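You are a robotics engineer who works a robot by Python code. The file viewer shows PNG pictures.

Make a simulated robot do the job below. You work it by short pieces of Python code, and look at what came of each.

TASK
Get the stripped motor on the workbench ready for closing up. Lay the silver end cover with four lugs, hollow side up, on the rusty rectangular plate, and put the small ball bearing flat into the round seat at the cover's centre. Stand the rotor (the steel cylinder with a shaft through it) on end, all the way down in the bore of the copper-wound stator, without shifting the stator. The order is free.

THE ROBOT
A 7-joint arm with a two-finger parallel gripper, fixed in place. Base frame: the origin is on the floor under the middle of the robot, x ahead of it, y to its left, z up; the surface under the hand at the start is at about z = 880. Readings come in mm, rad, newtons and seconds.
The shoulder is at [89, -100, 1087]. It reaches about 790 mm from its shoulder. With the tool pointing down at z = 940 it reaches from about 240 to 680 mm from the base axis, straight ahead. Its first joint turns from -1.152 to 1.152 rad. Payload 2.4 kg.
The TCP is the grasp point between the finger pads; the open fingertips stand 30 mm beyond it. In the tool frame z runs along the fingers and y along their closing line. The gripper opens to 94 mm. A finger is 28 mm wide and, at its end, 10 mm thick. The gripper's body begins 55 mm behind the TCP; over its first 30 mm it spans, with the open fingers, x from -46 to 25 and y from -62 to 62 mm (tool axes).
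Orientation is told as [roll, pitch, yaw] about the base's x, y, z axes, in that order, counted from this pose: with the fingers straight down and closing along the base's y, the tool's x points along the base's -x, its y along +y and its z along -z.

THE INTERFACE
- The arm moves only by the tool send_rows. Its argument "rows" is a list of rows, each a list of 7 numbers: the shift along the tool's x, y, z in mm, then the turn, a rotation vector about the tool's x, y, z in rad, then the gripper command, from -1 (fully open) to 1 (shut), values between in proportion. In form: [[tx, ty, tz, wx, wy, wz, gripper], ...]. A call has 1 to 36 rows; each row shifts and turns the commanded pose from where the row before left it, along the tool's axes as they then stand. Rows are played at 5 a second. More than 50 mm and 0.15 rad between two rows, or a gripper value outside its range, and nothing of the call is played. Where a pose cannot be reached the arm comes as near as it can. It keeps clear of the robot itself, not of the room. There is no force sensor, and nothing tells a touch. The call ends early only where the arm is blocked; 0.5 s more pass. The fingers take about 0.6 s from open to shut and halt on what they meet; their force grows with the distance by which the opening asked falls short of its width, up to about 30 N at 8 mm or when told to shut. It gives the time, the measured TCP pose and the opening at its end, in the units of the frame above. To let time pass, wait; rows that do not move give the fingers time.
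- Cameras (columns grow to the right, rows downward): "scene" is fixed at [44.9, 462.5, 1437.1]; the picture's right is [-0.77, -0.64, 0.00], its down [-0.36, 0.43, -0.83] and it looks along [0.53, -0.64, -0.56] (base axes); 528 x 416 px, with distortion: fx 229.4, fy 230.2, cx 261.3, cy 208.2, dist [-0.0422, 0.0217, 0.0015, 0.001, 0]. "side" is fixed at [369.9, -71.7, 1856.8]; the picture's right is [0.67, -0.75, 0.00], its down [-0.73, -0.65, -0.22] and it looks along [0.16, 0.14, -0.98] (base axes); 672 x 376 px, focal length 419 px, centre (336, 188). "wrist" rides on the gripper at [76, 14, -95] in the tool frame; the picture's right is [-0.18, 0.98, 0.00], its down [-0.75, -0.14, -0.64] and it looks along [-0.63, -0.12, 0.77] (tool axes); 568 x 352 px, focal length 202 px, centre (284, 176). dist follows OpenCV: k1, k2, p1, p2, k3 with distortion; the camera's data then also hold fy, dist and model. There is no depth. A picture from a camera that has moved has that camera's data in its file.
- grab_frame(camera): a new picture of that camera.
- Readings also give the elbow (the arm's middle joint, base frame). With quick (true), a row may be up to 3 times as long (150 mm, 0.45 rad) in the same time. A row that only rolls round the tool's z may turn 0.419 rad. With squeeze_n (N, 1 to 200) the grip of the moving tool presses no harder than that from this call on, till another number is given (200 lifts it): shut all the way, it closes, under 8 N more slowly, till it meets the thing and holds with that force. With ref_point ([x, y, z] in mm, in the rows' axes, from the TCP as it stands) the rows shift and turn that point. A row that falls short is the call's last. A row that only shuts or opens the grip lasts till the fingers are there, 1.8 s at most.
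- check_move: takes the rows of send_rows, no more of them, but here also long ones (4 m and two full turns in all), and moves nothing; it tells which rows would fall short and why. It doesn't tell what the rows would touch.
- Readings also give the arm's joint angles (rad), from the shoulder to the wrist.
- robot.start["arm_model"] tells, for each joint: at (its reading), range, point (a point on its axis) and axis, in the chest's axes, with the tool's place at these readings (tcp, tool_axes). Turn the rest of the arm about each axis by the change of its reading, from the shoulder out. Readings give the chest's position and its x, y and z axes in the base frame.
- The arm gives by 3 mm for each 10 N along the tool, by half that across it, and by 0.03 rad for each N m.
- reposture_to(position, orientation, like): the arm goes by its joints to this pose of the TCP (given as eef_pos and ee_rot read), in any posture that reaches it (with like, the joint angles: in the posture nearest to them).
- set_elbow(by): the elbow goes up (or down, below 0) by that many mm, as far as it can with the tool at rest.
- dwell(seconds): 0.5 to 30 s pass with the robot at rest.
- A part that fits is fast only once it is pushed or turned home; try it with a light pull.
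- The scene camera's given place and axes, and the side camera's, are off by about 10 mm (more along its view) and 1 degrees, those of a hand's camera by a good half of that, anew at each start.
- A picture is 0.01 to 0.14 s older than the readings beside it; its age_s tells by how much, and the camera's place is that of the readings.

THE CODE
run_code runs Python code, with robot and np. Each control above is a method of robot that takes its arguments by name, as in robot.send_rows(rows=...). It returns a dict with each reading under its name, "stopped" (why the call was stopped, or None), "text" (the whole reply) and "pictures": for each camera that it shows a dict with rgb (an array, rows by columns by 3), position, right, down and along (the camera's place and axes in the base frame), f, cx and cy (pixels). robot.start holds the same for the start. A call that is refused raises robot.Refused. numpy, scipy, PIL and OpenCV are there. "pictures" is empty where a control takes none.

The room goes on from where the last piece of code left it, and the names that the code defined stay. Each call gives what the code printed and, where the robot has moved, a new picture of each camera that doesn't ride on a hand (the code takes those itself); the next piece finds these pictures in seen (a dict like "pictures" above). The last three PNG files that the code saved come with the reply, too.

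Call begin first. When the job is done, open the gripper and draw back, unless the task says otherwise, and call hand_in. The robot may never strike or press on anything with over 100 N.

Request:
begin()

```text
The code runs in /workdir/runs/start0.
time: 0.0
eef_pos: [328.4, -165.5, 1153.1]
ee_rot: [0.0, 0.0, 0.001]
grip_width: 94.0
joint angles: [0.841, -0.571, -0.143, 2.04, 0.0, 1.244, -0.269]
elbow: [73.2, -94.2, 1411.1]
chest position: [-1.3, 0.6, 1120.0]
chest axes: [[1.0, 0.0, 0.0], [0.0, 1.0, 0.0], [0.0, 0.0, 1.0]]
at 0 s; pictures: scene, side
```

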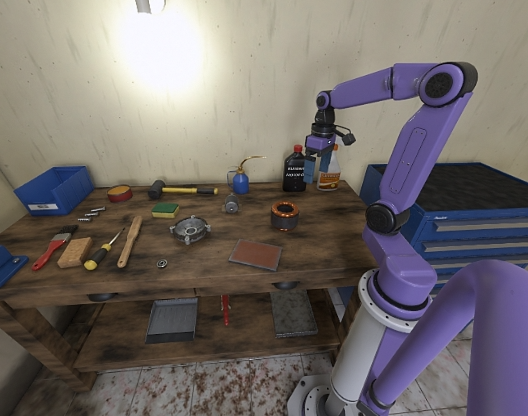

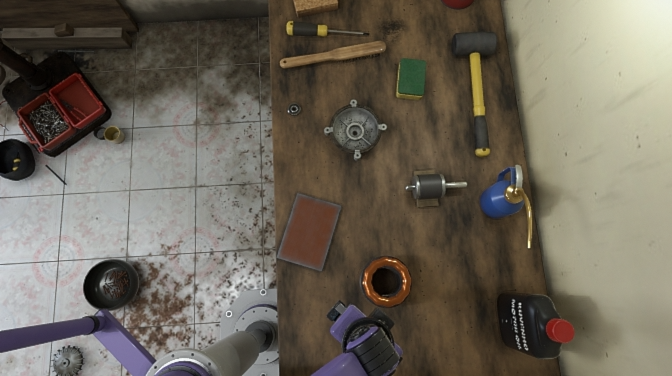

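```python
import numpy as np, cv2
from PIL import Image
print(robot.start.keys())
for k,v in robot.start.items():
    if k not in ('pictures',): print(k, v)
P=robot.start['pictures']
for c in P: print(c,{k:v for k,v in P[c].items() if k!='rgb'})
def save(img,name,box=None,s=1):
    if box: img=img[box[1]:box[3],box[0]:box[2]]
    im=Image.fromarray(img)
    if s!=1: im=im.resize((int(im.width*s),int(im.height*s)),Image.BICUBIC)
    im.save(name)
save(P['side']['rgb'],'a.png',(260,70,520,330),4)
save(P['scene']['rgb'],'b.png',(130,160,350,290),5)
w=robot.grab_frame(camera='wrist')
print(w.keys()); print(w['text'])
save(w['pictures']['wrist']['rgb'],'c.png',None,2)
```

```text
dict_keys(['stopped', 'text', 'time', 'eef_pos', 'ee_rot', 'grip_width', 'joint angles', 'elbow', 'chest position', 'chest axes', 'pictures', 'arm_model'])
stopped None
text time: 0.0
eef_pos: [328.4, -165.5, 1153.1]
ee_rot: [0.0, 0.0, 0.001]
grip_width: 94.0
joint angles: [0.841, -0.571, -0.143, 2.04, 0.0, 1.244, -0.269]
elbow: [73.2, -94.2, 1411.1]
chest position: [-1.3, 0.6, 1120.0]
chest axes: [[1.0, 0.0, 0.0], [0.0, 1.0, 0.0], [0.0, 0.0, 1.0]]
time 0.0
eef_pos [328.4, -165.5, 1153.1]
ee_rot [0.0, 0.0, 0.001]
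grip_width 94.0
joint angles [0.841, -0.571, -0.143, 2.04, 0.0, 1.244, -0.269]
elbow [73.2, -94.2, 1411.1]
chest position [-1.3, 0.6, 1120.0]
chest axes [[1.0, 0.0, 0.0], [0.0, 1.0, 0.0], [0.0, 0.0, 1.0]]
arm_model {'at': [0.84073, -0.57142, -0.14382, 2.04046, -0.00017, 1.24494, -0.2693], 'range': [[-1.11701, 1.11701], [-2.25147, 2.25147], [-1.46608, 2.05949], [0.03491, 2.56563], [-2.86234, 2.86234], [-2.00713, 2.00713], [-3.00197, 3.00197]], 'point': [[0.0, 0.0, -113.0], [89.4, -99.8, -33.0], [89.4, -99.8, 0.0], [74.4, -95.7, 292.0], [161.2, -119.7, 289.6], [328.1, -165.7, 231.1], [328.1, -165.7, 168.1]], 'axis': [[0.0, 0.0, -1.0], [0.0, 0.0, -1.0], [0.2661, 0.9639, 0.0], [0.2661, 0.9639, 0.0], [0.9132, -0.2521, -0.3201], [0.2661, 0.964, -0.0001], [0.0, -0.0001, -1.0]], 'slides': [False, False, False, False, False, False, False], 'tcp': [328.1, -165.8, 33.1], 'tool_axes': [[-1.0, 0.0, 0.0], [0.0, 1.0, -0.0001], [0.0, -0.0001, -1.0]]}
scene {'position': array([  44.9,  462.5, 1437.1]), 'right': array([-0.767 , -0.6416,  0.    ]), 'down': array([-0.358 ,  0.428 , -0.8299]), 'along': array([ 0.5325, -0.6365, -0.558 ]), 'f': 229.4, 'cx': 261.3, 'cy': 208.2, 'fy': 230.2, 'dist': array([-0.0422,  0.0217,  0.0015,  0.001 ,  0.    ]), 'model': 'radial', 'age_s': 0.045}
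wrist {'position': array([ 252.9, -151.8, 1247.9]), 'right': array([0.1845, 0.9828, 0.0014]), 'down': array([ 0.7542, -0.1425,  0.641 ]), 'along': array([ 0.6302, -0.1173, -0.7675]), 'f': 202.0, 'cx': 284.0, 'cy': 176.0, 'age_s': 0.02}
side {'position': array([ 369.9,  -71.7, 1856.8]), 'right': array([ 0.6664, -0.7456,  0.    ]), 'down': array([-0.7281, -0.6508, -0.2152]), 'along': array([ 0.1605,  0.1434, -0.9766]), 'f': 418.8, 'cx': 336.0, 'cy': 188.0, 'age_s': 0.023}
dict_keys(['stopped', 'text', 'taken', 'pictures'])
taken
at 0 s; pictures: a.png, b.png, c.png
```

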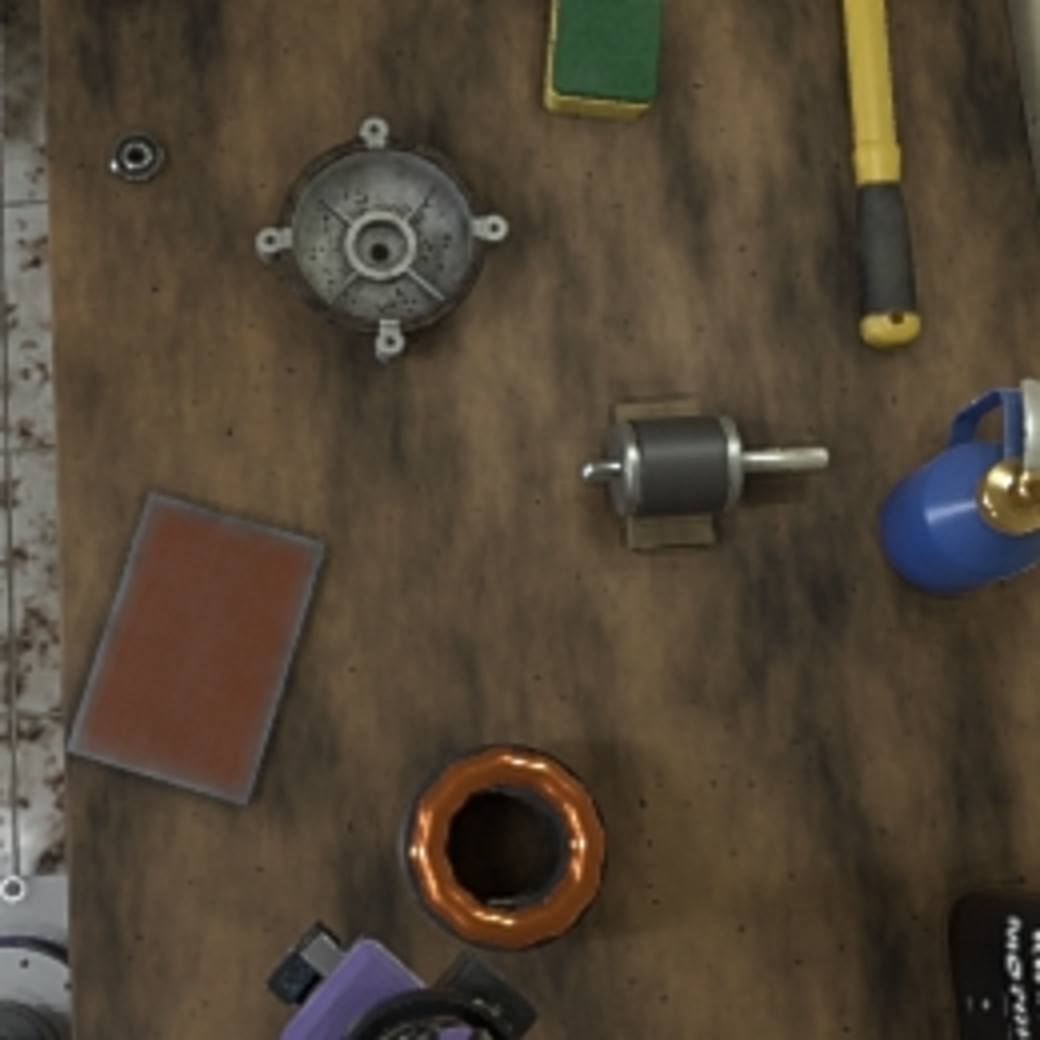

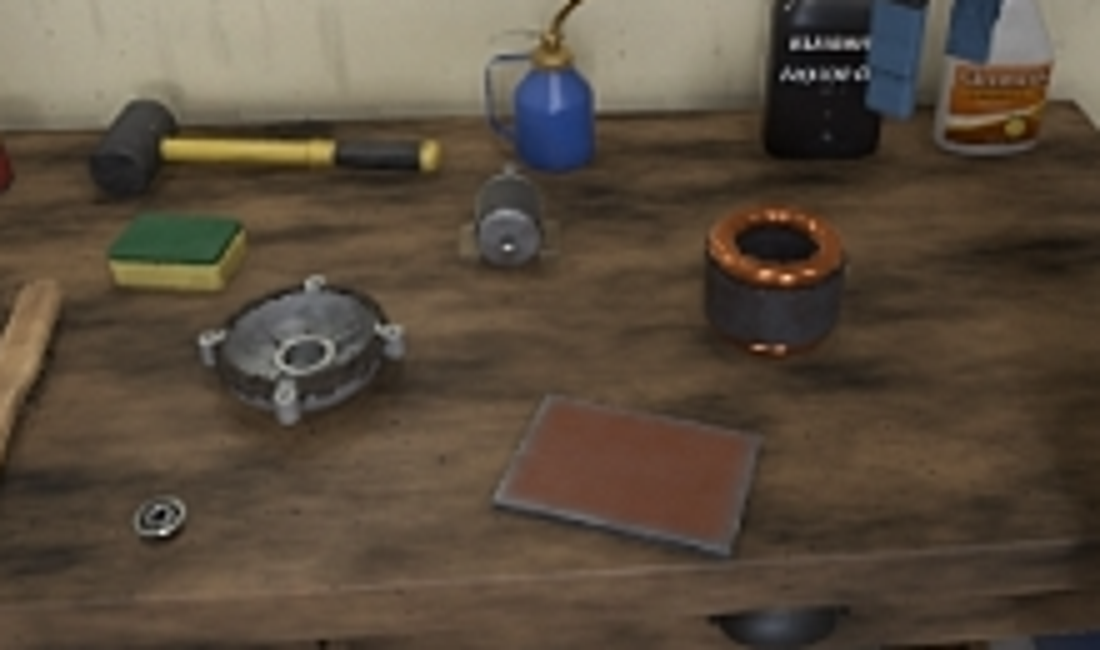

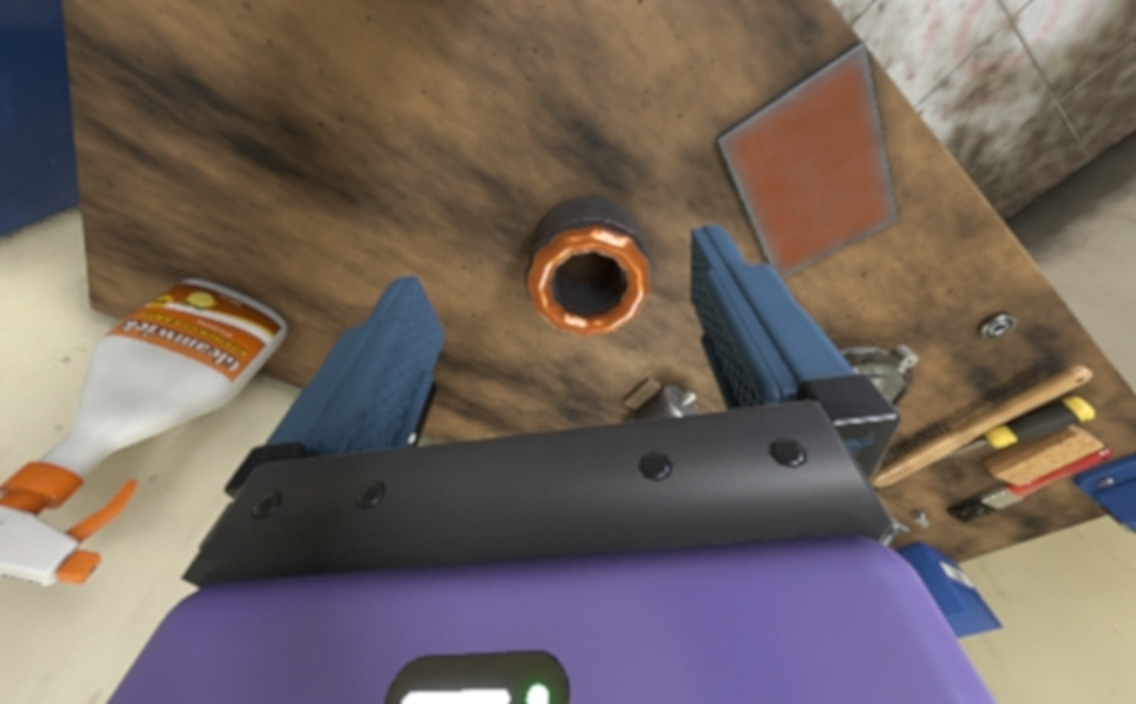

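```python
from scipy.spatial.transform import Rotation as Rot
def ray(c,u,v):
    if 'dist' in c and c['dist'] is not None:
        K=np.array([[c['f'],0,c['cx']],[0,c.get('fy',c['f']),c['cy']],[0,0,1]])
        x,y=cv2.undistortPoints(np.array([[[u,v]]],float),K,np.array(c['dist'],float))[0,0]
    else:
        x,y=(u-c['cx'])/c['f'],(v-c['cy'])/c['f']
    d=np.array(c['along'])+x*np.array(c['right'])+y*np.array(c['down'])
    return np.array(c['position'],float),d/np.linalg.norm(d)
def onz(c,u,v,z):
    o,d=ray(c,u,v); return o+d*(z-o[2])/d[2]
def proj(c,p):
    p=np.atleast_2d(np.array(p,float))-np.array(c['position'])
    X=np.stack([p@np.array(c['right']),p@np.array(c['down']),p@np.array(c['along'])],1)
    if 'dist' in c and c['dist'] is not None:
        K=np.array([[c['f'],0,c['cx']],[0,c.get('fy',c['f']),c['cy']],[0,0,1]])
        return cv2.projectPoints(X,np.zeros(3),np.zeros(3),K,np.array(c['dist'],float))[0][:,0]
    return np.stack([c['cx']+c['f']*X[:,0]/X[:,2],c['cy']+c['f']*X[:,1]/X[:,2]],1)
def tri(obs):
    A=np.zeros((3,3));b=np.zeros(3);L=[]
    for c,u,v in obs:
        o,d=ray(c,u,v);M=np.eye(3)-np.outer(d,d);A+=M;b+=M@o;L.append((o,M))
    p=np.linalg.solve(A,b)
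    return p.round(1),[round(float(np.linalg.norm(M@(p-o))),1) for o,M in L]
np.set_printoptions(suppress=True,precision=2,linewidth=150)
sd=lambda u,v:(P['side'],260+u/4-.5,70+v/4-.5)
sc=lambda u,v:(P['scene'],130+u/5-.5,160+v/5-.5)
W0=w['pictures']['wrist']
wr=lambda u,v:(W0,u/2-.5,v/2-.5)
print('plate',tri([sd(150,492),sc(495,498),wr(898,218)]),tri([sd(326,542),sc(548,396),wr(783,278)]),tri([sd(248,802),sc(764,436),wr(718,139)]),tri([sd(70,750),sc(731,550),wr(863,43)]))
print('bearing',tri([sd(137,156),sc(160,515),wr(998,325)]))
print('stator',tri([sd(510,848),sc(776,240),wr(589,281)]))
print('cover seat',tri([sd(381,245),sc(305,353)]))
print('lugs',tri([sd(374,131),sc(211,338)]),tri([sd(491,228),sc(314,283)]),tri([sd(391,342),sc(391,331)]),tri([sd(270,240),sc(286,388)]))
print('rotor',tri([sd(588,470),sc(507,246)]),tri([sd(828,458),sc(509,170)]))
```

```text
plate (array([459.3, 129. , 880.6]), [4.5, 6.6, 8.3]) (array([506.8,  32.5, 877.1]), [3.4, 5.5, 6.9]) (array([362.4, -37.2, 874.7]), [6.4, 6.3, 10.1]) (array([316.1,  61.2, 878.6]), [4.2, 6.6, 9.6])
bearing (array([611.4, 280.1, 882.5]), [4.3, 6.8, 7.6])
stator (array([ 439.8, -160.3,  941. ]), [5.8, 9.2, 11.8])
cover seat (array([662.4, 129.2, 902.2]), [0.5, 0.5])
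lugs (array([707.5, 175.4, 921.4]), [0.1, 0.1]) (array([708.8,  84.1, 918.9]), [0.5, 0.5]) (array([617.1,  82.5, 917.3]), [1.0, 1.0]) (array([613.9, 174.8, 926. ]), [0.4, 0.4])
rotor (array([635.8, -52.3, 914.1]), [1.0, 1.0]) (array([ 738.2, -152. ,  902.4]), [1.2, 1.2])
at 0 s; pictures: none, as the robot has not moved
```

```python
import time
R0=np.diag([-1.,1,-1])
def Rof(rpy): return Rot.from_euler('xyz',rpy).as_matrix()@R0
def rpyof(R): return Rot.from_matrix(R@R0.T).as_euler('xyz')
S={'p':np.array(robot.start['eef_pos']),'R':Rof(robot.start['ee_rot']),'g':-1.0,'q':robot.start['joint angles'],'w':94}
def upd(r,pr=True):
    S['p']=np.array(r['eef_pos'],float);S['R']=Rof(r['ee_rot']);S['q']=r['joint angles'];S['w']=r['grip_width'];S['rpy']=r['ee_rot']
    if pr: print('t',r['time'],'p',r['eef_pos'],'rpy',r['ee_rot'],'w',r['grip_width'],'q',r['joint angles'],'elb',r['elbow'],'STOP' if r['stopped'] else '',r['stopped'] or '')
    return r
def mkrows(p0,Ra,p1,Rb,g,step=30,astep=0.1,ease=False):
    p0=np.array(p0,float);p1=np.array(p1,float)
    rv=Rot.from_matrix(Ra.T@Rb).as_rotvec()
    n=max(1,int(np.ceil(max(np.linalg.norm(p1-p0)/step,np.linalg.norm(rv)/astep))))
    fr=np.ones(n)/n
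    if ease and n>=2:
        fr=np.r_[0.33,0.67,np.ones(n-2),0.67,0.33];fr/=fr.sum()
    rows=[];R=Ra.copy()
    for f in fr:
        t=R.T@((p1-p0)*f)
        rows.append([*map(float,t),*map(float,rv*f),float(g)])
        R=R@Rot.from_rotvec(rv*f).as_matrix()
    return rows
def send(rows,pr=True,**kw):
    r=None
    for i in range(0,len(rows),36):
        r=robot.send_rows(rows=rows[i:i+36],**kw); upd(r,pr)
        if r['stopped']: print(r['text']);break
    return r
def go(p,R=None,step=30,astep=0.1,ease=True,pr=True,**kw):
    if R is None: R=S['R']
    return send(mkrows(S['p'],S['R'],p,R,S['g'],step,astep,ease),pr,**kw)
def chk(p,R):
    rows=mkrows(S['p'],S['R'],p,R,S['g'],100,0.4)
    r=robot.check_move(rows=rows); return r['text']
def grip(width=None,g=None,n=1,**kw):
    if g is None: g=1-2*width/94
    S['g']=float(g)
    return send([[0,0,0,0,0,0,S['g']]]*n,**kw)
V={}
def shot(name,cam='wrist'):
    c=robot.grab_frame(camera=cam)['pictures'][cam]
    c=dict(c);c['tp']=S['p'].copy();c['tR']=S['R'].copy();c['w']=S['w'];V[name]=c;return c
def ori(yaw,lean=0,leandir=None):
    # tool z leans by 'lean' toward azimuth leandir
    R=Rot.from_euler('z',yaw).as_matrix()@R0
    if leandir is None: leandir=yaw
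    ax=np.array([np.sin(leandir),-np.cos(leandir),0])
    return Rot.from_rotvec(ax*lean).as_matrix()@R
V['w0']=dict(W0,tp=S['p'].copy(),tR=S['R'].copy(),w=94)
print(ori(0,0.3)[:,2])
print(chk([450,0,1080],ori(0)))
print(chk([662,129,920],ori(0.2)))
print(chk([611,280,910],ori(0.4)))
print(chk([680,-95,915],ori(-0.77)))
go([440,-20,1090],ori(0))
save(shot('w1')['rgb'],'a.png',None,2)
```

```text
[ 0.3   0.   -0.96]
every row is in reach
every row is in reach
every row is in reach
every row is in reach
t 2.3 p [440.0, -19.2, 1089.4] rpy [0.0, 0.0, 0.001] w 94.0 q [0.471, -0.6, 0.182, 1.923, 0.0, 1.035, 0.129] elb [200.6, -49.9, 1402.8]
at 2 s; pictures: scene, side, a.png
```

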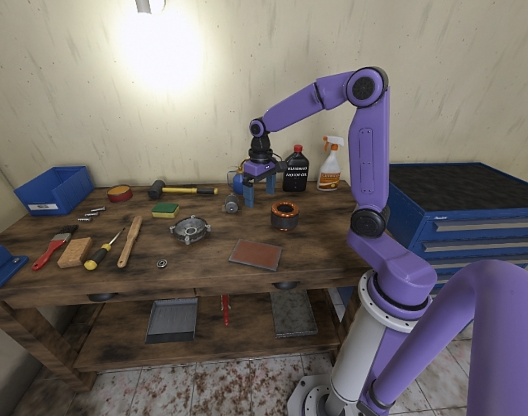

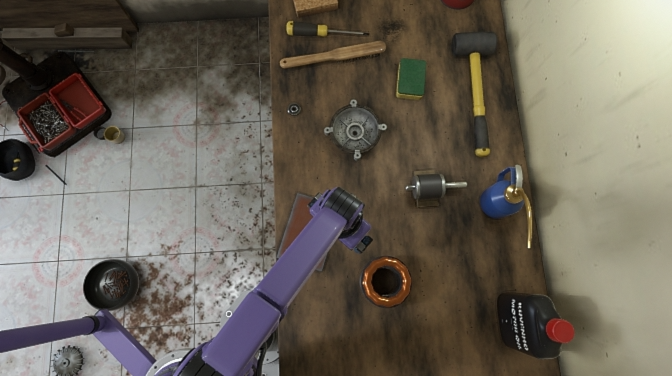

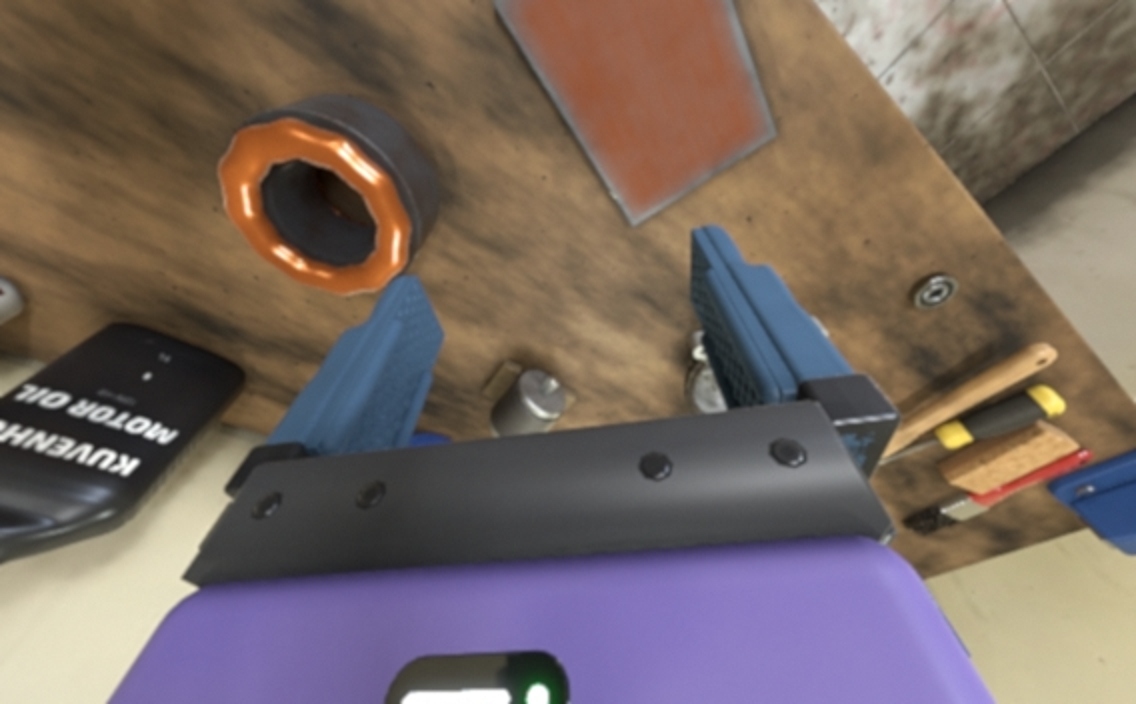

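```python
def mosaic(names,fn,s=1.0,cols=2):
    ims=[V[n]['rgb'] for n in names]
    while len(ims)%cols: ims.append(np.zeros_like(ims[0]))
    save(np.vstack([np.hstack(ims[i:i+cols]) for i in range(0,len(ims),cols)]),fn,None,s)
go([430,50,1030],ori(0.0)); shot('w2')
go([540,130,1030],ori(0.3)); shot('w3')
go([590,260,1000],ori(0.4)); shot('w4')
go([650,130,1010],ori(0.2)); shot('w5')
go([640,0,1020],ori(0.0)); shot('w6')
go([655,-80,1020],ori(-0.6)); shot('w7')
mosaic(['w2','w3','w4','w5','w6','w7'],'a.png',1.4)
```

```text
t 4.0 p [429.9, 47.5, 1031.4] rpy [0.0, 0.0, 0.001] w 94.0 q [0.353, -0.656, 0.274, 2.047, 0.0, 0.822, 0.304] elb [225.2, -14.8, 1392.1]  
t 5.8 p [541.1, 130.3, 1029.3] rpy [-0.001, 0.001, 0.294] w 94.0 q [0.19, -0.553, 0.628, 1.471, -0.002, 1.044, 0.072] elb [312.9, 43.4, 1340.8]  
t 7.6 p [589.8, 260.4, 1000.0] rpy [-0.001, 0.003, 0.399] w 94.0 q [-0.08, -0.421, 0.979, 0.92, 0.0, 1.246, 0.103] elb [358.5, 133.3, 1260.7]  
t 9.5 p [649.0, 131.4, 1009.7] rpy [0.002, -0.004, 0.203] w 94.0 q [0.007, -0.257, 1.035, 0.778, 0.003, 1.323, 0.045] elb [390.8, 63.2, 1246.9]  
t 11.3 p [640.8, -1.7, 1020.6] rpy [0.002, -0.002, 0.004] w 94.0 q [0.211, -0.264, 0.915, 0.969, 0.002, 1.255, 0.049] elb [376.2, -14.6, 1275.8]  
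t 13.6 p [655.5, -79.9, 1019.6] rpy [-0.004, 0.006, -0.603] w 94.0 q [0.206, -0.106, 1.009, 0.791, -0.002, 1.349, 0.504] elb [387.2, -51.7, 1254.7]
at 14 s; pictures: scene, side, a.png
```

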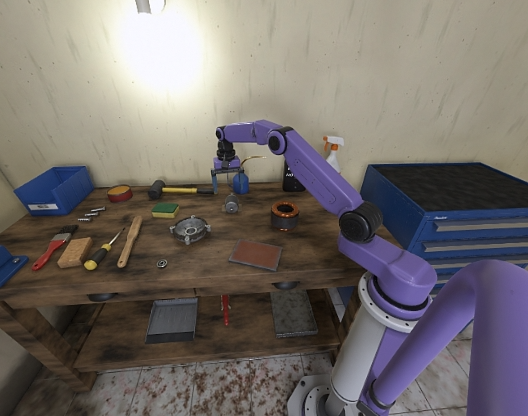

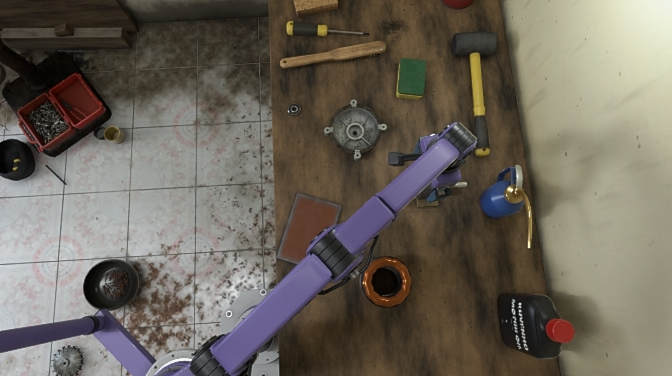

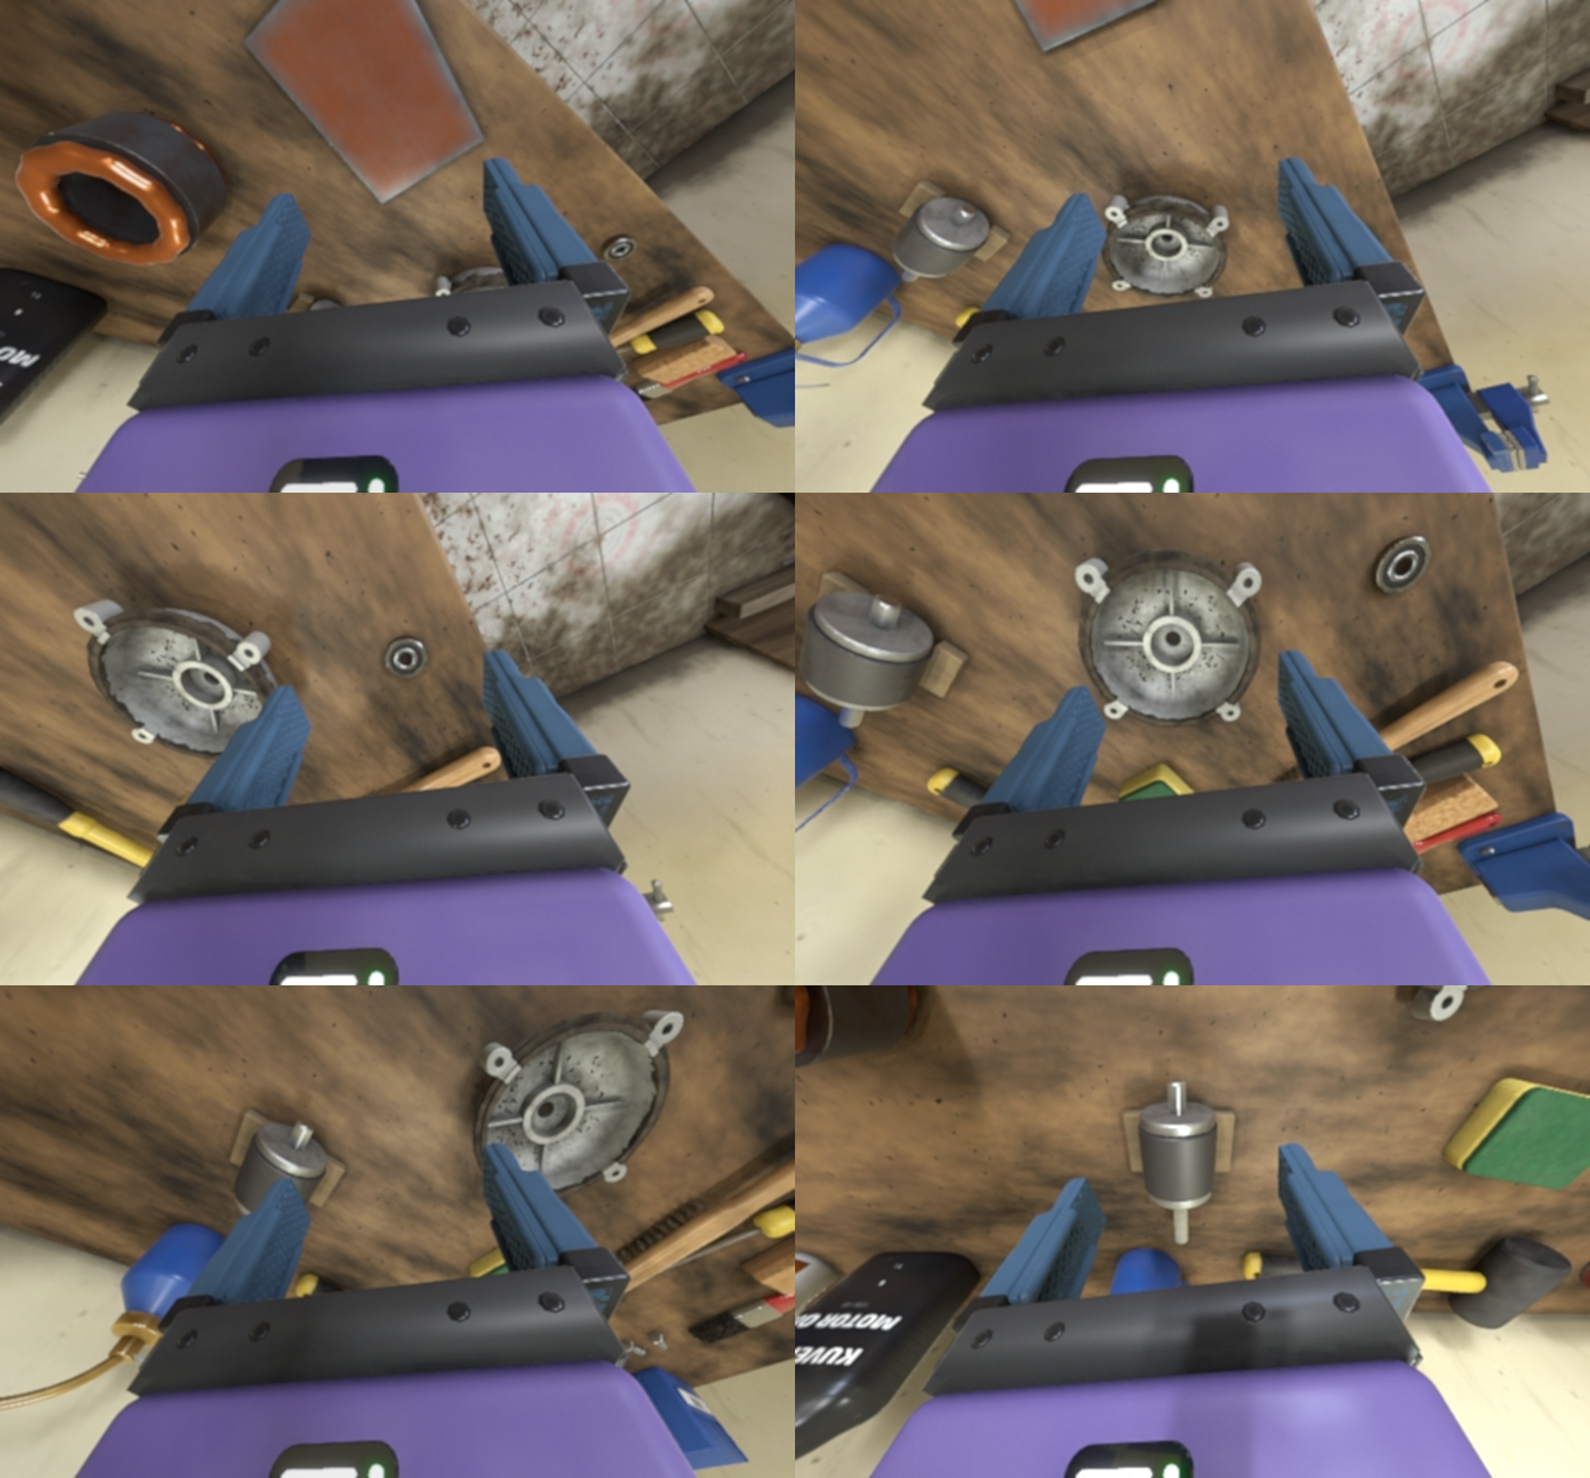

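```python
def gs(name,p,R):
    go(p,R,pr=False); r=upd(robot.dwell(seconds=0.5)); return shot(name)
gs('w8',[560,-40,1040],ori(-1.5))
gs('w9',[470,-110,1050],ori(-1.5))
gs('w10',[450,-110,1050],ori(-2.6))
gs('w11',[500,30,1020],ori(-2.8))
gs('w12',[560,130,1020],ori(-1.6))
gs('w13',[560,130,1020],ori(0,-0.4))
gs('w14',[600,170,1020],ori(1.5))
gs('w15',[590,130,1020],ori(2.7))
gs('w16',[460,10,1020],ori(2.7))
gs('w17',[470,-110,1050],ori(1.5))
gs('w18',[470,-150,1030],ori(0.,-0.3))
gs('w19',[470,-30,1030],ori(0.,0.3,1.57))
mosaic(['w8','w9','w10','w11','w12','w13'],'a.png',1.2)
mosaic(['w14','w15','w16','w17','w18','w19'],'b.png',1.2)
```

```text
t 16.5 p [559.7, -39.3, 1037.9] rpy [0.004, -0.003, -1.498] w 94.0 q [0.106, -0.051, 0.576, 1.525, -0.002, 1.035, 1.443] elb [313.6, -25.1, 1353.8]  
t 18.7 p [469.5, -110.8, 1051.4] rpy [0.007, -0.001, -1.5] w 94.0 q [0.278, -0.065, 0.316, 1.894, 0.0, 0.927, 1.286] elb [239.3, -63.1, 1389.3]  
t 22.3 p [450.6, -110.9, 1051.3] rpy [-0.003, -0.006, -2.6] w 94.0 q [0.129, 0.154, 0.271, 1.965, -0.002, 0.913, 2.32] elb [230.4, -44.5, 1392.7]  
t 24.8 p [500.6, 32.5, 1019.4] rpy [-0.006, 0.003, -2.797] w 94.0 q [-0.143, 0.11, 0.438, 1.845, 0.009, 0.857, 2.824] elb [279.8, 24.5, 1371.9]  
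t 28.3 p [559.2, 128.5, 1019.8] rpy [-0.003, -0.004, -1.602] w 94.0 q [-0.148, -0.105, 0.654, 1.464, -0.003, 1.025, 1.857] elb [327.3, 65.5, 1336.3]  
t 33.1 p [561.3, 132.0, 1018.6] rpy [-0.005, 0.398, -0.003] w 94.0 q [-0.037, -0.209, 0.974, 0.92, 0.093, 1.635, 0.236] elb [381.6, 64.7, 1263.3]  
t 37.4 p [599.1, 169.7, 1020.5] rpy [-0.003, 0.001, 1.496] w 94.0 q [0.145, -0.531, 0.878, 1.042, -0.003, 1.222, -1.11] elb [355.7, 68.8, 1286.8]  
t 41.2 p [590.1, 128.7, 1022.7] rpy [-0.002, -0.005, 2.702] w 94.0 q [0.3, -0.648, 0.831, 1.129, 0.005, 1.182, -2.356] elb [343.8, 40.1, 1296.9]  
t 43.8 p [459.3, 11.4, 1017.3] rpy [-0.002, 0.007, 2.702] w 94.0 q [0.625, -0.874, 0.419, 1.885, -0.003, 0.833, -2.45] elb [247.9, -41.6, 1375.5]  
t 47.5 p [471.6, -111.3, 1049.8] rpy [0.001, -0.002, 1.497] w 94.0 q [0.719, -0.658, 0.387, 1.789, 0.002, 0.965, -1.562] elb [236.6, -98.5, 1380.0]  
t 52.1 p [469.6, -149.5, 1031.7] rpy [-0.001, 0.306, -0.001] w 94.0 q [0.536, -0.342, 0.592, 1.571, -0.061, 1.279, -0.166] elb [297.0, -103.2, 1346.7]  
t 54.4 p [468.9, -30.5, 1027.9] rpy [0.298, -0.004, 0.004] w 94.0 q [0.572, -0.531, 0.405, 1.897, 0.389, 0.888, -0.3] elb [251.9, -78.3, 1375.3]
at 54 s; pictures: scene, side, a.png, b.png
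```

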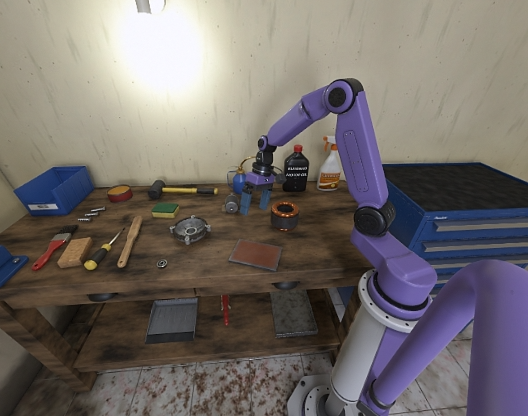

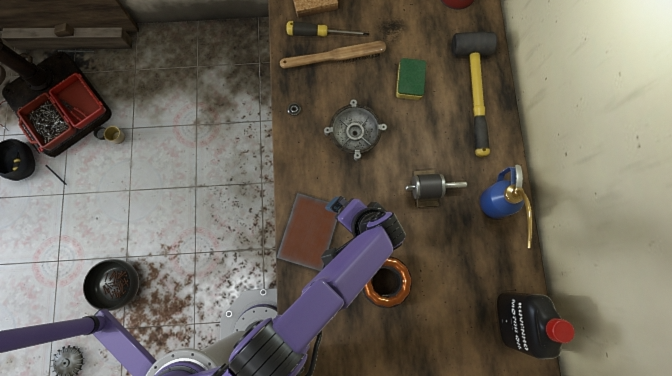

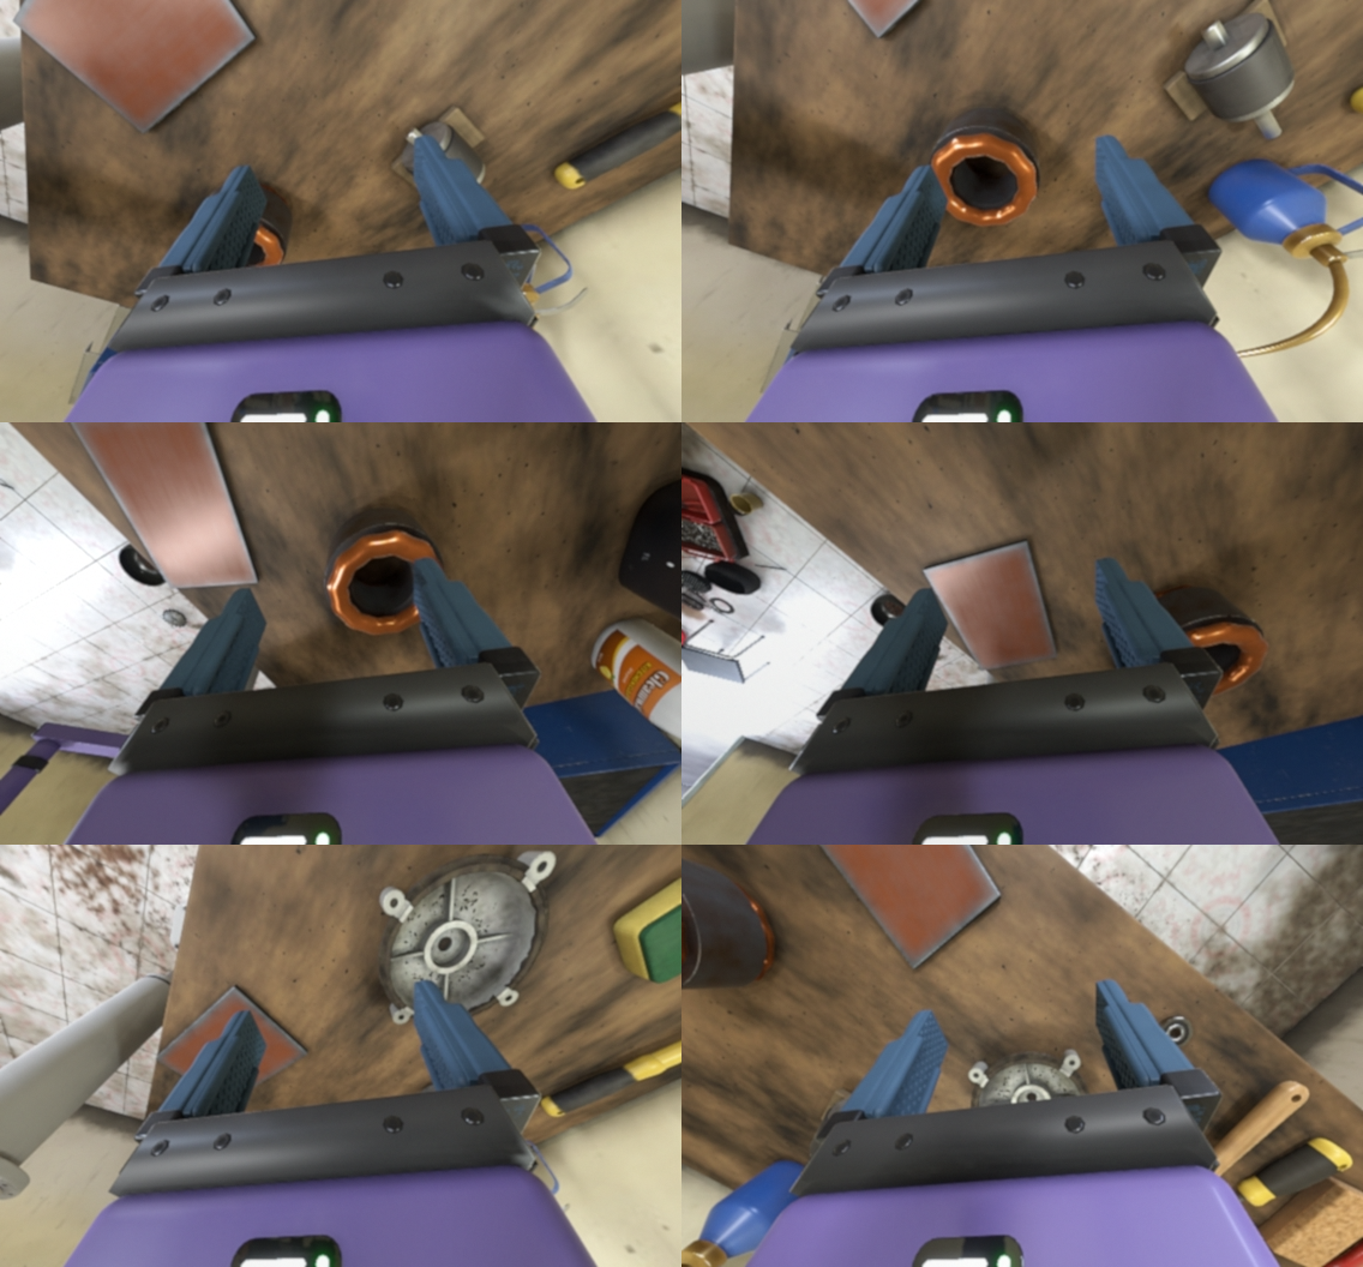

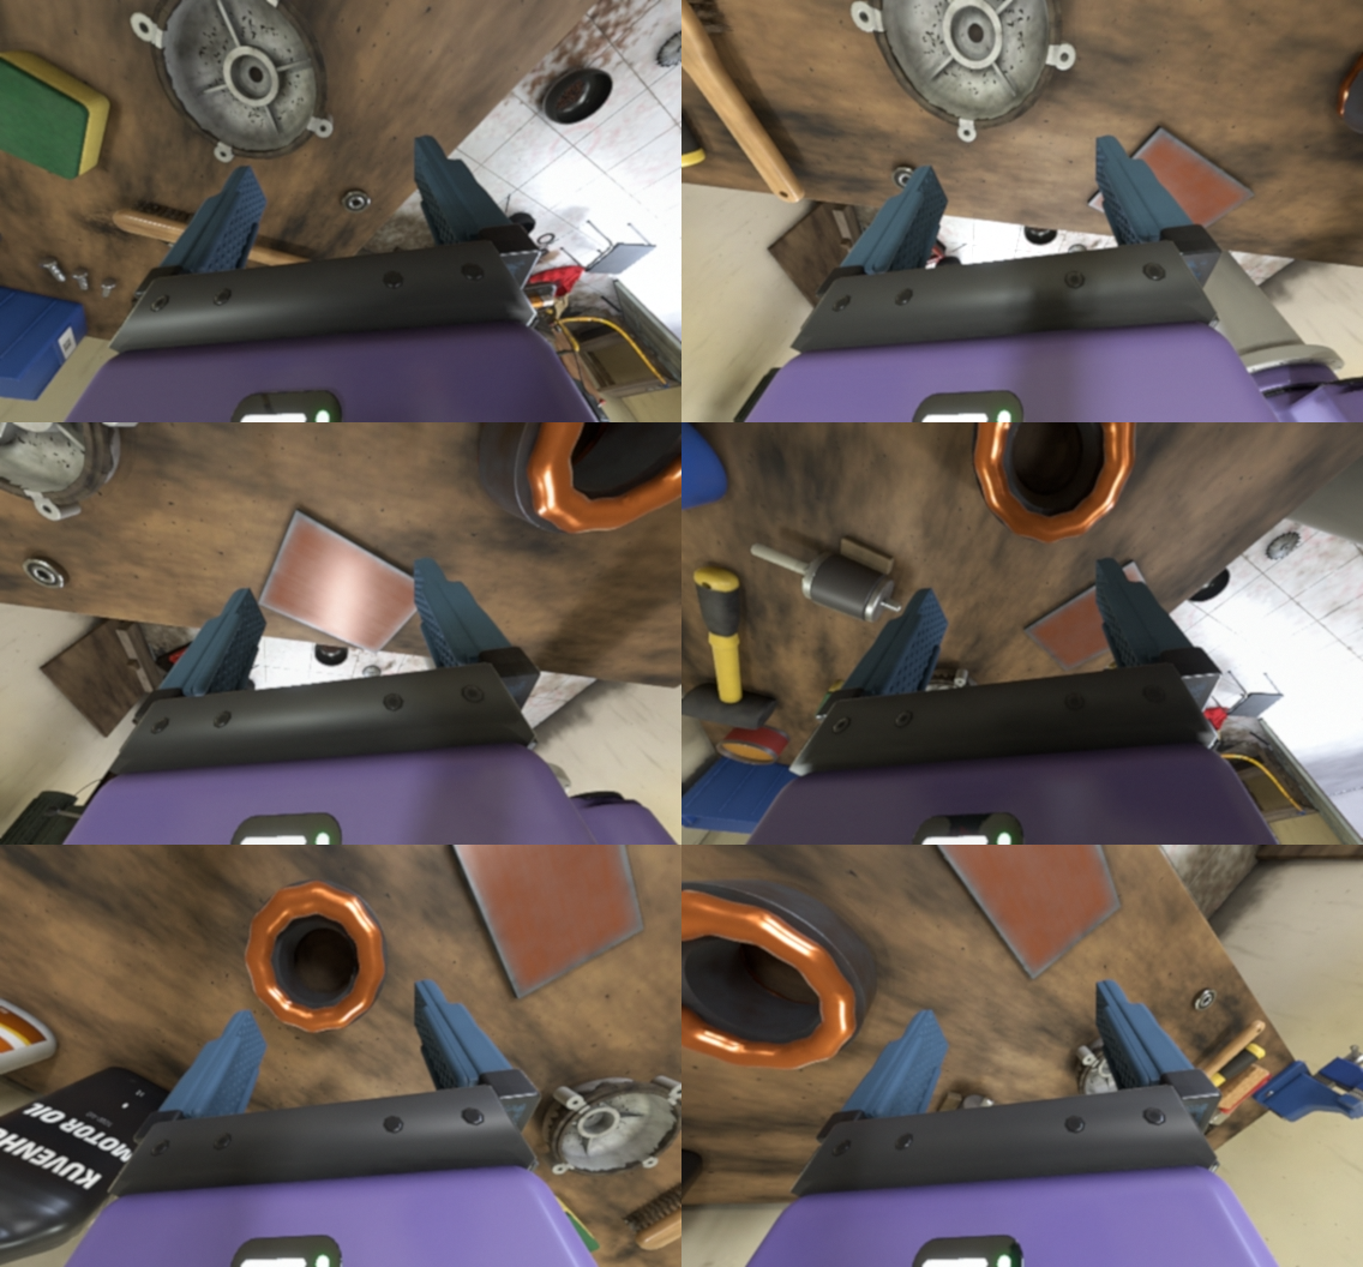

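```python
from scipy.optimize import least_squares
def camR(c): return np.stack([c['right'],c['down'],c['along']],1)
names=['w%d'%i for i in range(20)]
rel=np.array([V[n]['tR'].T@(V[n]['position']-V[n]['tp']) for n in names]);print(rel.mean(0),rel.std(0))
rr=Rot.from_matrix([V[n]['tR'].T@camR(V[n]) for n in names]);Rm=rr.mean();print(Rm.as_matrix(),(Rm.inv()*rr).as_rotvec().std(0)*1000)
t_nom=rel.mean(0);R_nom=Rm.as_matrix()
CAL={'x':np.zeros(7),'z':878.}
def cal(c,x=None,d=None):
    if x is None:x=CAL['x']
    tp,tR=c['tp'],c['tR']
    if d is None: d=c.get('d')
    if d is not None:
        tp=tp+d[:3];tR=Rot.from_rotvec(d[3:]).as_matrix()@tR
    R=tR@R_nom@Rot.from_rotvec(x[3:6]).as_matrix()
    return dict(rgb=c['rgb'],position=tp+tR@(t_nom+x[:3]),right=R[:,0],down=R[:,1],along=R[:,2],f=202*(1+x[6]),cx=283.5,cy=175.5)
gm=np.full((352,568),255,np.uint8)
poly=np.array([[0,352],[50,300],[88,288],[112,238],[130,218],[198,134],[212,134],[226,165],[222,200],[214,218],[358,200],[342,150],[342,110],[365,108],[378,128],[390,128],[425,183],[440,185],[455,205],[448,270],[505,352]])
cv2.fillPoly(gm,[poly],0);gm=cv2.erode(gm,np.ones((5,5),np.uint8))
X0,X1,Y0,Y1=250,850,-350,400
def rect(c,z,box=(X0,X1,Y0,Y1),res=1.0,mask=None):
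    xs=np.arange(box[0],box[1],res);ys=np.arange(box[2],box[3],res)
    gx,gy=np.meshgrid(xs,ys,indexing='ij')
    pts=np.stack([gx.ravel(),gy.ravel(),np.full(gx.size,z)],1)
    uv=proj(c,pts).reshape(*gx.shape,2).astype(np.float32)
    dep=((pts-c['position'])@np.array(c['along'])).reshape(gx.shape)
    uv[dep<10]=-100
    im=cv2.remap(c['rgb'],uv[...,0],uv[...,1],cv2.INTER_CUBIC)
    m=cv2.remap(mask if mask is not None else np.full(c['rgb'].shape[:2],255,np.uint8),uv[...,0],uv[...,1],cv2.INTER_NEAREST)
    dist=np.linalg.norm(pts-c['position'],axis=1).reshape(gx.shape)
    return im,m,dist
def matches(names,srch=10):
    RC={}
    for n in names:
        c=cal(V[n]);im,m,d=rect(c,CAL['z'],mask=gm)
        hsv=cv2.cvtColor(cv2.GaussianBlur(im,(0,0),1.5),cv2.COLOR_RGB2HSV)
        g=np.log(cv2.cvtColor(im,cv2.COLOR_RGB2GRAY).astype(np.float32)+10)
        g=cv2.GaussianBlur(g,(0,0),1.0)-cv2.GaussianBlur(g,(0,0),5)
        ok=(m>0)&(d<400)&(hsv[...,0]>8)&(hsv[...,0]<22)&(hsv[...,1]>25)&(hsv[...,1]<165)
        gx,gy=np.meshgrid(np.arange(X0,X1),np.arange(Y0,Y1),indexing='ij')
        ok&=((gx-316)*0.667-(gy-61)*0.745>8)
        for (x,y,r) in [(662,129,85),(440,-160,65),(680,-95,60)]: ok&=np.hypot(gx-x,gy-y)>r
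        RC[n]=(g,cv2.blur(ok.astype(np.float32),(45,45))>0.985,c)
    out=[];h=18
    for i,a in enumerate(names):
        for b in names[i+1:]:
            ga,oa,ca=RC[a];gb,ob,cb=RC[b]
            for x in range(40,X1-X0-40,22):
                for y in range(40,Y1-Y0-40,22):
                    if oa[x,y] and ob[x,y]:
                        r=cv2.matchTemplate(gb[x-h-srch:x+h+srch+1,y-h-srch:y+h+srch+1],ga[x-h:x+h+1,y-h:y+h+1],cv2.TM_CCOEFF_NORMED)
                        k=np.unravel_index(r.argmax(),r.shape)
                        if r[k]>0.65 and 0<k[0]<2*srch and 0<k[1]<2*srch:
                            q=r[k[0]-1:k[0]+2,k[1]-1:k[1]+2]
                            gr=np.array([q[2,1]-q[0,1],q[1,2]-q[1,0]])/2
                            H=np.array([[q[2,1]+q[0,1]-2*q[1,1],(q[2,2]+q[0,0]-q[0,2]-q[2,0])/4],[0,q[1,2]+q[1,0]-2*q[1,1]]]);H[1,0]=H[0,1]
                            if np.linalg.eigvalsh(H).max()>-0.02: continue
                            s=-np.linalg.solve(H,gr)
                            pa=[X0+x,Y0+y,CAL['z']];pb=[X0+x+k[0]-srch+s[0],Y0+y+k[1]-srch+s[1],CAL['z']]
                            out.append((a,b,proj(ca,pa)[0],proj(cb,pb)[0]))
    return out
def onzv(c,uv,z):
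    d=c['along'][None]+((uv[:,0]-c['cx'])/c['f'])[:,None]*c['right']+((uv[:,1]-c['cy'])/c['f'])[:,None]*c['down']
    return c['position']+d*((z-c['position'][2])/d[:,2])[:,None]
def solve(M,names,per=False,freef=False):
    ia=np.array([names.index(m[0]) for m in M]);ib=np.array([names.index(m[1]) for m in M])
    ua=np.array([m[2] for m in M]);ub=np.array([m[3] for m in M])
    def res(v):
        A=np.zeros((len(M),3));B=A.copy()
        for k,n in enumerate(names):
            c=cal(V[n],v[:7],v[8+6*k:14+6*k] if per else np.zeros(6))
            A[ia==k]=onzv(c,ua[ia==k],v[7]);B[ib==k]=onzv(c,ub[ib==k],v[7])
        r=[(A-B)[:,:2].ravel()/0.5,v[:3]/8,v[3:6]/0.015,[v[6]/(0.01 if freef else 0.002)]]
        if per: r.append((v[8:].reshape(-1,6)/[.3,.3,.3,.001,.001,.001]).ravel())
        return np.concatenate(r)
    v=np.r_[CAL['x'],CAL['z'],np.zeros(6*len(names) if per else 0)]
    s=least_squares(res,v,loss='soft_l1',x_scale='jac',max_nfev=30)
    r=res(s.x)[:2*len(M)]*0.5
    print(len(M),'x',np.round(s.x[:3],2),np.round(s.x[3:7]*1000,1),'z',s.x[7],'med',np.median(abs(r)))
    return s.x
t0=time.time()
M=matches(names,14);v=solve(M,names);CAL['x']=v[:7];CAL['z']=v[7]
M=matches(names,6);v=solve(M,names);CAL['x']=v[:7];CAL['z']=v[7]
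print(time.time()-t0)
```

```text
[ 75.99  14.49 -94.51] [1.07 1.02 0.8 ]
[[-0.18 -0.75 -0.63]
 [ 0.98 -0.14 -0.12]
 [-0.   -0.64  0.77]] [1.17 1.3  1.02]
2035 x [ 0.2   5.   -2.09] [-7.2 -1.1 -6.9  6.6] z 878.648909063427 med 0.5366897668765098
2101 x [ 0.25  5.02 -2.05] [-7.6 -1.1 -6.9  6.3] z 878.7221422700263 med 0.546044748110404
14.55301809310913
at 54 s; pictures: none, as the robot has not moved
```

```python
for n in names:
    c=V[n];c['tp_r'],c['tR_r']=c['tp'],c['tR']
    c['tR_c']=camR(c)@R_nom.T; c['tR_c']=Rot.from_matrix(c['tR_c']).as_matrix(); c['tp_c']=c['position']-c['tR_c']@t_nom
    print(n,c['tp_c']-c['tp_r'],Rot.from_matrix(c['tR_c']@c['tR_r'].T).as_rotvec()*1000)
for a in (0,0.5,1):
    for n in names:
        c=V[n];c['tp']=c['tp_r']*(1-a)+a*c['tp_c'];c['tR']=Rot.from_rotvec(a*Rot.from_matrix(c['tR_c']@c['tR_r'].T).as_rotvec()).as_matrix()@c['tR_r']
    print(a);v=solve(M,names)
```

```text
w0 [ 0.4  -0.64  0.2 ] [ 1.52  0.92 -0.86]
w1 [ 0.86 -0.83 -0.15] [-0.56 -0.68 -0.75]
w2 [ 1.21  2.17 -0.29] [-1.19 -1.33 -1.38]
w3 [-0.35  0.32 -1.15] [-0.01  1.1   1.2 ]
w4 [-0.04 -1.37  1.1 ] [-0.2  -0.29 -0.26]
w5 [ 0.85 -0.63  0.04] [-0.03  0.31  2.44]
w6 [1.24 0.45 0.03] [-1.75 -1.12  0.17]
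w7 [ 0.71 -0.2  -0.19] [-1.93 -0.19 -1.77]
w8 [0.82 1.17 1.02] [ 1.75 -0.9  -0.5 ]
w9 [1.42 0.29 0.35] [-2.28  0.41  2.26]
w10 [ 0.46  2.09 -0.55] [ 1.91  0.16 -0.21]
w11 [ 1.26  0.32 -0.74] [-0.71 -0.01  0.12]
w12 [-0.12  1.    0.19] [-0.55  0.57 -1.47]
w13 [ 0.84 -1.36  0.45] [ 3.25 -0.19  0.84]
w14 [ 0.3  -1.2   0.35] [0.13 0.8  0.4 ]
w15 [ 1.29 -0.22 -1.66] [-0.04 -0.94 -0.88]
w16 [ 0.76 -2.04  0.3 ] [ 0.28 -0.06 -1.53]
w17 [0.11 0.68 0.84] [-2.64 -0.15  1.1 ]
w18 [ 0.98 -0.44 -1.87] [ 1.31 -1.02 -1.33]
w19 [1.97 0.21 1.19] [0.41 0.35 0.9 ]
0
2101 x [ 0.25  5.02 -2.05] [-7.6 -1.1 -6.9  6.3] z 878.7221445394598 med 0.5460445594437289
0.5
2101 x [-0.92  4.52 -1.62] [-4.9 -0.1 -7.1  3.3] z 878.4154658774456 med 0.3844407733815274
1
2101 x [-1.81  3.95 -1.79] [-2.3  1.1 -6.5  2.2] z 878.4100574977572 med 0.6140473137249955
at 54 s; pictures: none, as the robot has not moved
```

```python
def fuse(c):
    c['tp_r'],c['tR_r']=c.get('tp_r',c['tp']),c.get('tR_r',c['tR'])
    tRc=Rot.from_matrix(camR(c)@R_nom.T).as_matrix(); tpc=c['position']-tRc@t_nom
    c['tp']=(c['tp_r']+tpc)/2;c['tR']=Rot.from_rotvec(0.5*Rot.from_matrix(tRc@c['tR_r'].T).as_rotvec()).as_matrix()@c['tR_r']
for n in names: fuse(V[n])
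def shot(name,cam='wrist'):
    c=robot.grab_frame(camera=cam)['pictures'][cam]
    c=dict(c);c['tp']=S['p'].copy();c['tR']=S['R'].copy();c['w']=S['w'];c['q']=S['q'];V[name]=c
    if cam=='wrist': fuse(c)
    return c
def solve2(M,names):
    ia=np.array([names.index(m[0]) for m in M]);ib=np.array([names.index(m[1]) for m in M])
    ua=np.array([m[2] for m in M]);ub=np.array([m[3] for m in M])
    def res(v):
        A=np.zeros((len(M),3));B=A.copy()
        for k,n in enumerate(names):
            c=cal(V[n],v[:7],v[8+6*k:14+6*k])
            A[ia==k]=onzv(c,ua[ia==k],v[7]);B[ib==k]=onzv(c,ub[ib==k],v[7])
        return np.concatenate([(A-B)[:,:2].ravel()/0.4,v[:3]/8,v[3:6]/0.015,[v[6]/0.002],(v[8:].reshape(-1,6)/[.5,.5,.5,.0007,.0007,.0007]).ravel()])
    v=np.r_[CAL['x'],CAL['z'],np.zeros(6*len(names))]
    s=least_squares(res,v,loss='soft_l1',x_scale='jac',max_nfev=15)
    r=res(s.x)[:2*len(M)]*0.4
    print(len(M),'x',np.round(s.x[:3],2),np.round(s.x[3:7]*1000,1),'z',s.x[7],'med',np.median(abs(r)))
    cov=np.linalg.inv(s.jac.T@s.jac);print(np.sqrt(np.diag(cov))[:8]*[1,1,1,1000,1000,1000,1000,1])
    return s.x
v=solve2(M,names);CAL['x']=v[:7];CAL['z']=v[7]
for k,n in enumerate(names): V[n]['d']=v[8+6*k:14+6*k]
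print(v[8:].reshape(-1,6).std(0)*[1,1,1,1000,1000,1000])
def crop(c,p,half=60,s=5,draw=None):
    uv=proj(c,p)[0];x0,y0=int(round(uv[0]))-half,int(round(uv[1]))-half
    A=np.array([[s,0,-x0*s+(s-1)/2],[0,s,-y0*s+(s-1)/2]],float)
    im=cv2.warpAffine(c['rgb'],A,(2*half*s,2*half*s),flags=cv2.INTER_CUBIC)
    if draw:
        for k,pts in enumerate(draw):
            q=proj(c,pts)@A[:,:2].T+A[:,2]
            for a in q:
                if np.all(abs(a)<1e4): cv2.circle(im,(int(a[0]*16),int(a[1]*16)),16,[(255,0,0),(0,255,0),(0,200,255),(255,255,0),(255,0,255)][k%5],-1,cv2.LINE_AA,4)
    return im,(x0,y0)
def tiles(ims,fn,cols=3):
    ims=list(ims)
    while len(ims)%cols: ims.append(np.zeros_like(ims[0]))
    save(np.vstack([np.hstack(ims[i:i+cols]) for i in range(0,len(ims),cols)]),fn)
cs=[crop(cal(V[n]),[662,129,905],85,3) for n in ['w5','w6','w4','w12','w14','w3']]
print([c[1] for c in cs]);tiles([c[0] for c in cs],'a.png')
cs=[crop(cal(V[n]),[680,-95,905],64,4) for n in ['w7','w17','w9','w5','w6','w3']]
print([c[1] for c in cs]);tiles([c[0] for c in cs],'b.png')
```

```text
2101 x [-1.2   4.12 -2.15] [-4.7  0.4 -5.2  1.8] z 879.1891978197998 med 0.07750593442693088
[0.21 0.17 1.22 0.31 0.64 0.81 0.68 1.2 ]
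[0.42 0.34 0.38 0.47 0.61 0.45]
[(192, 31), (321, 13), (66, 61), (297, -7), (123, -7), (186, 96)]
[(222, 62), (73, 78), (413, -11), (7, 63), (146, 81), (51, 113)]
at 54 s; pictures: a.png, b.png
```

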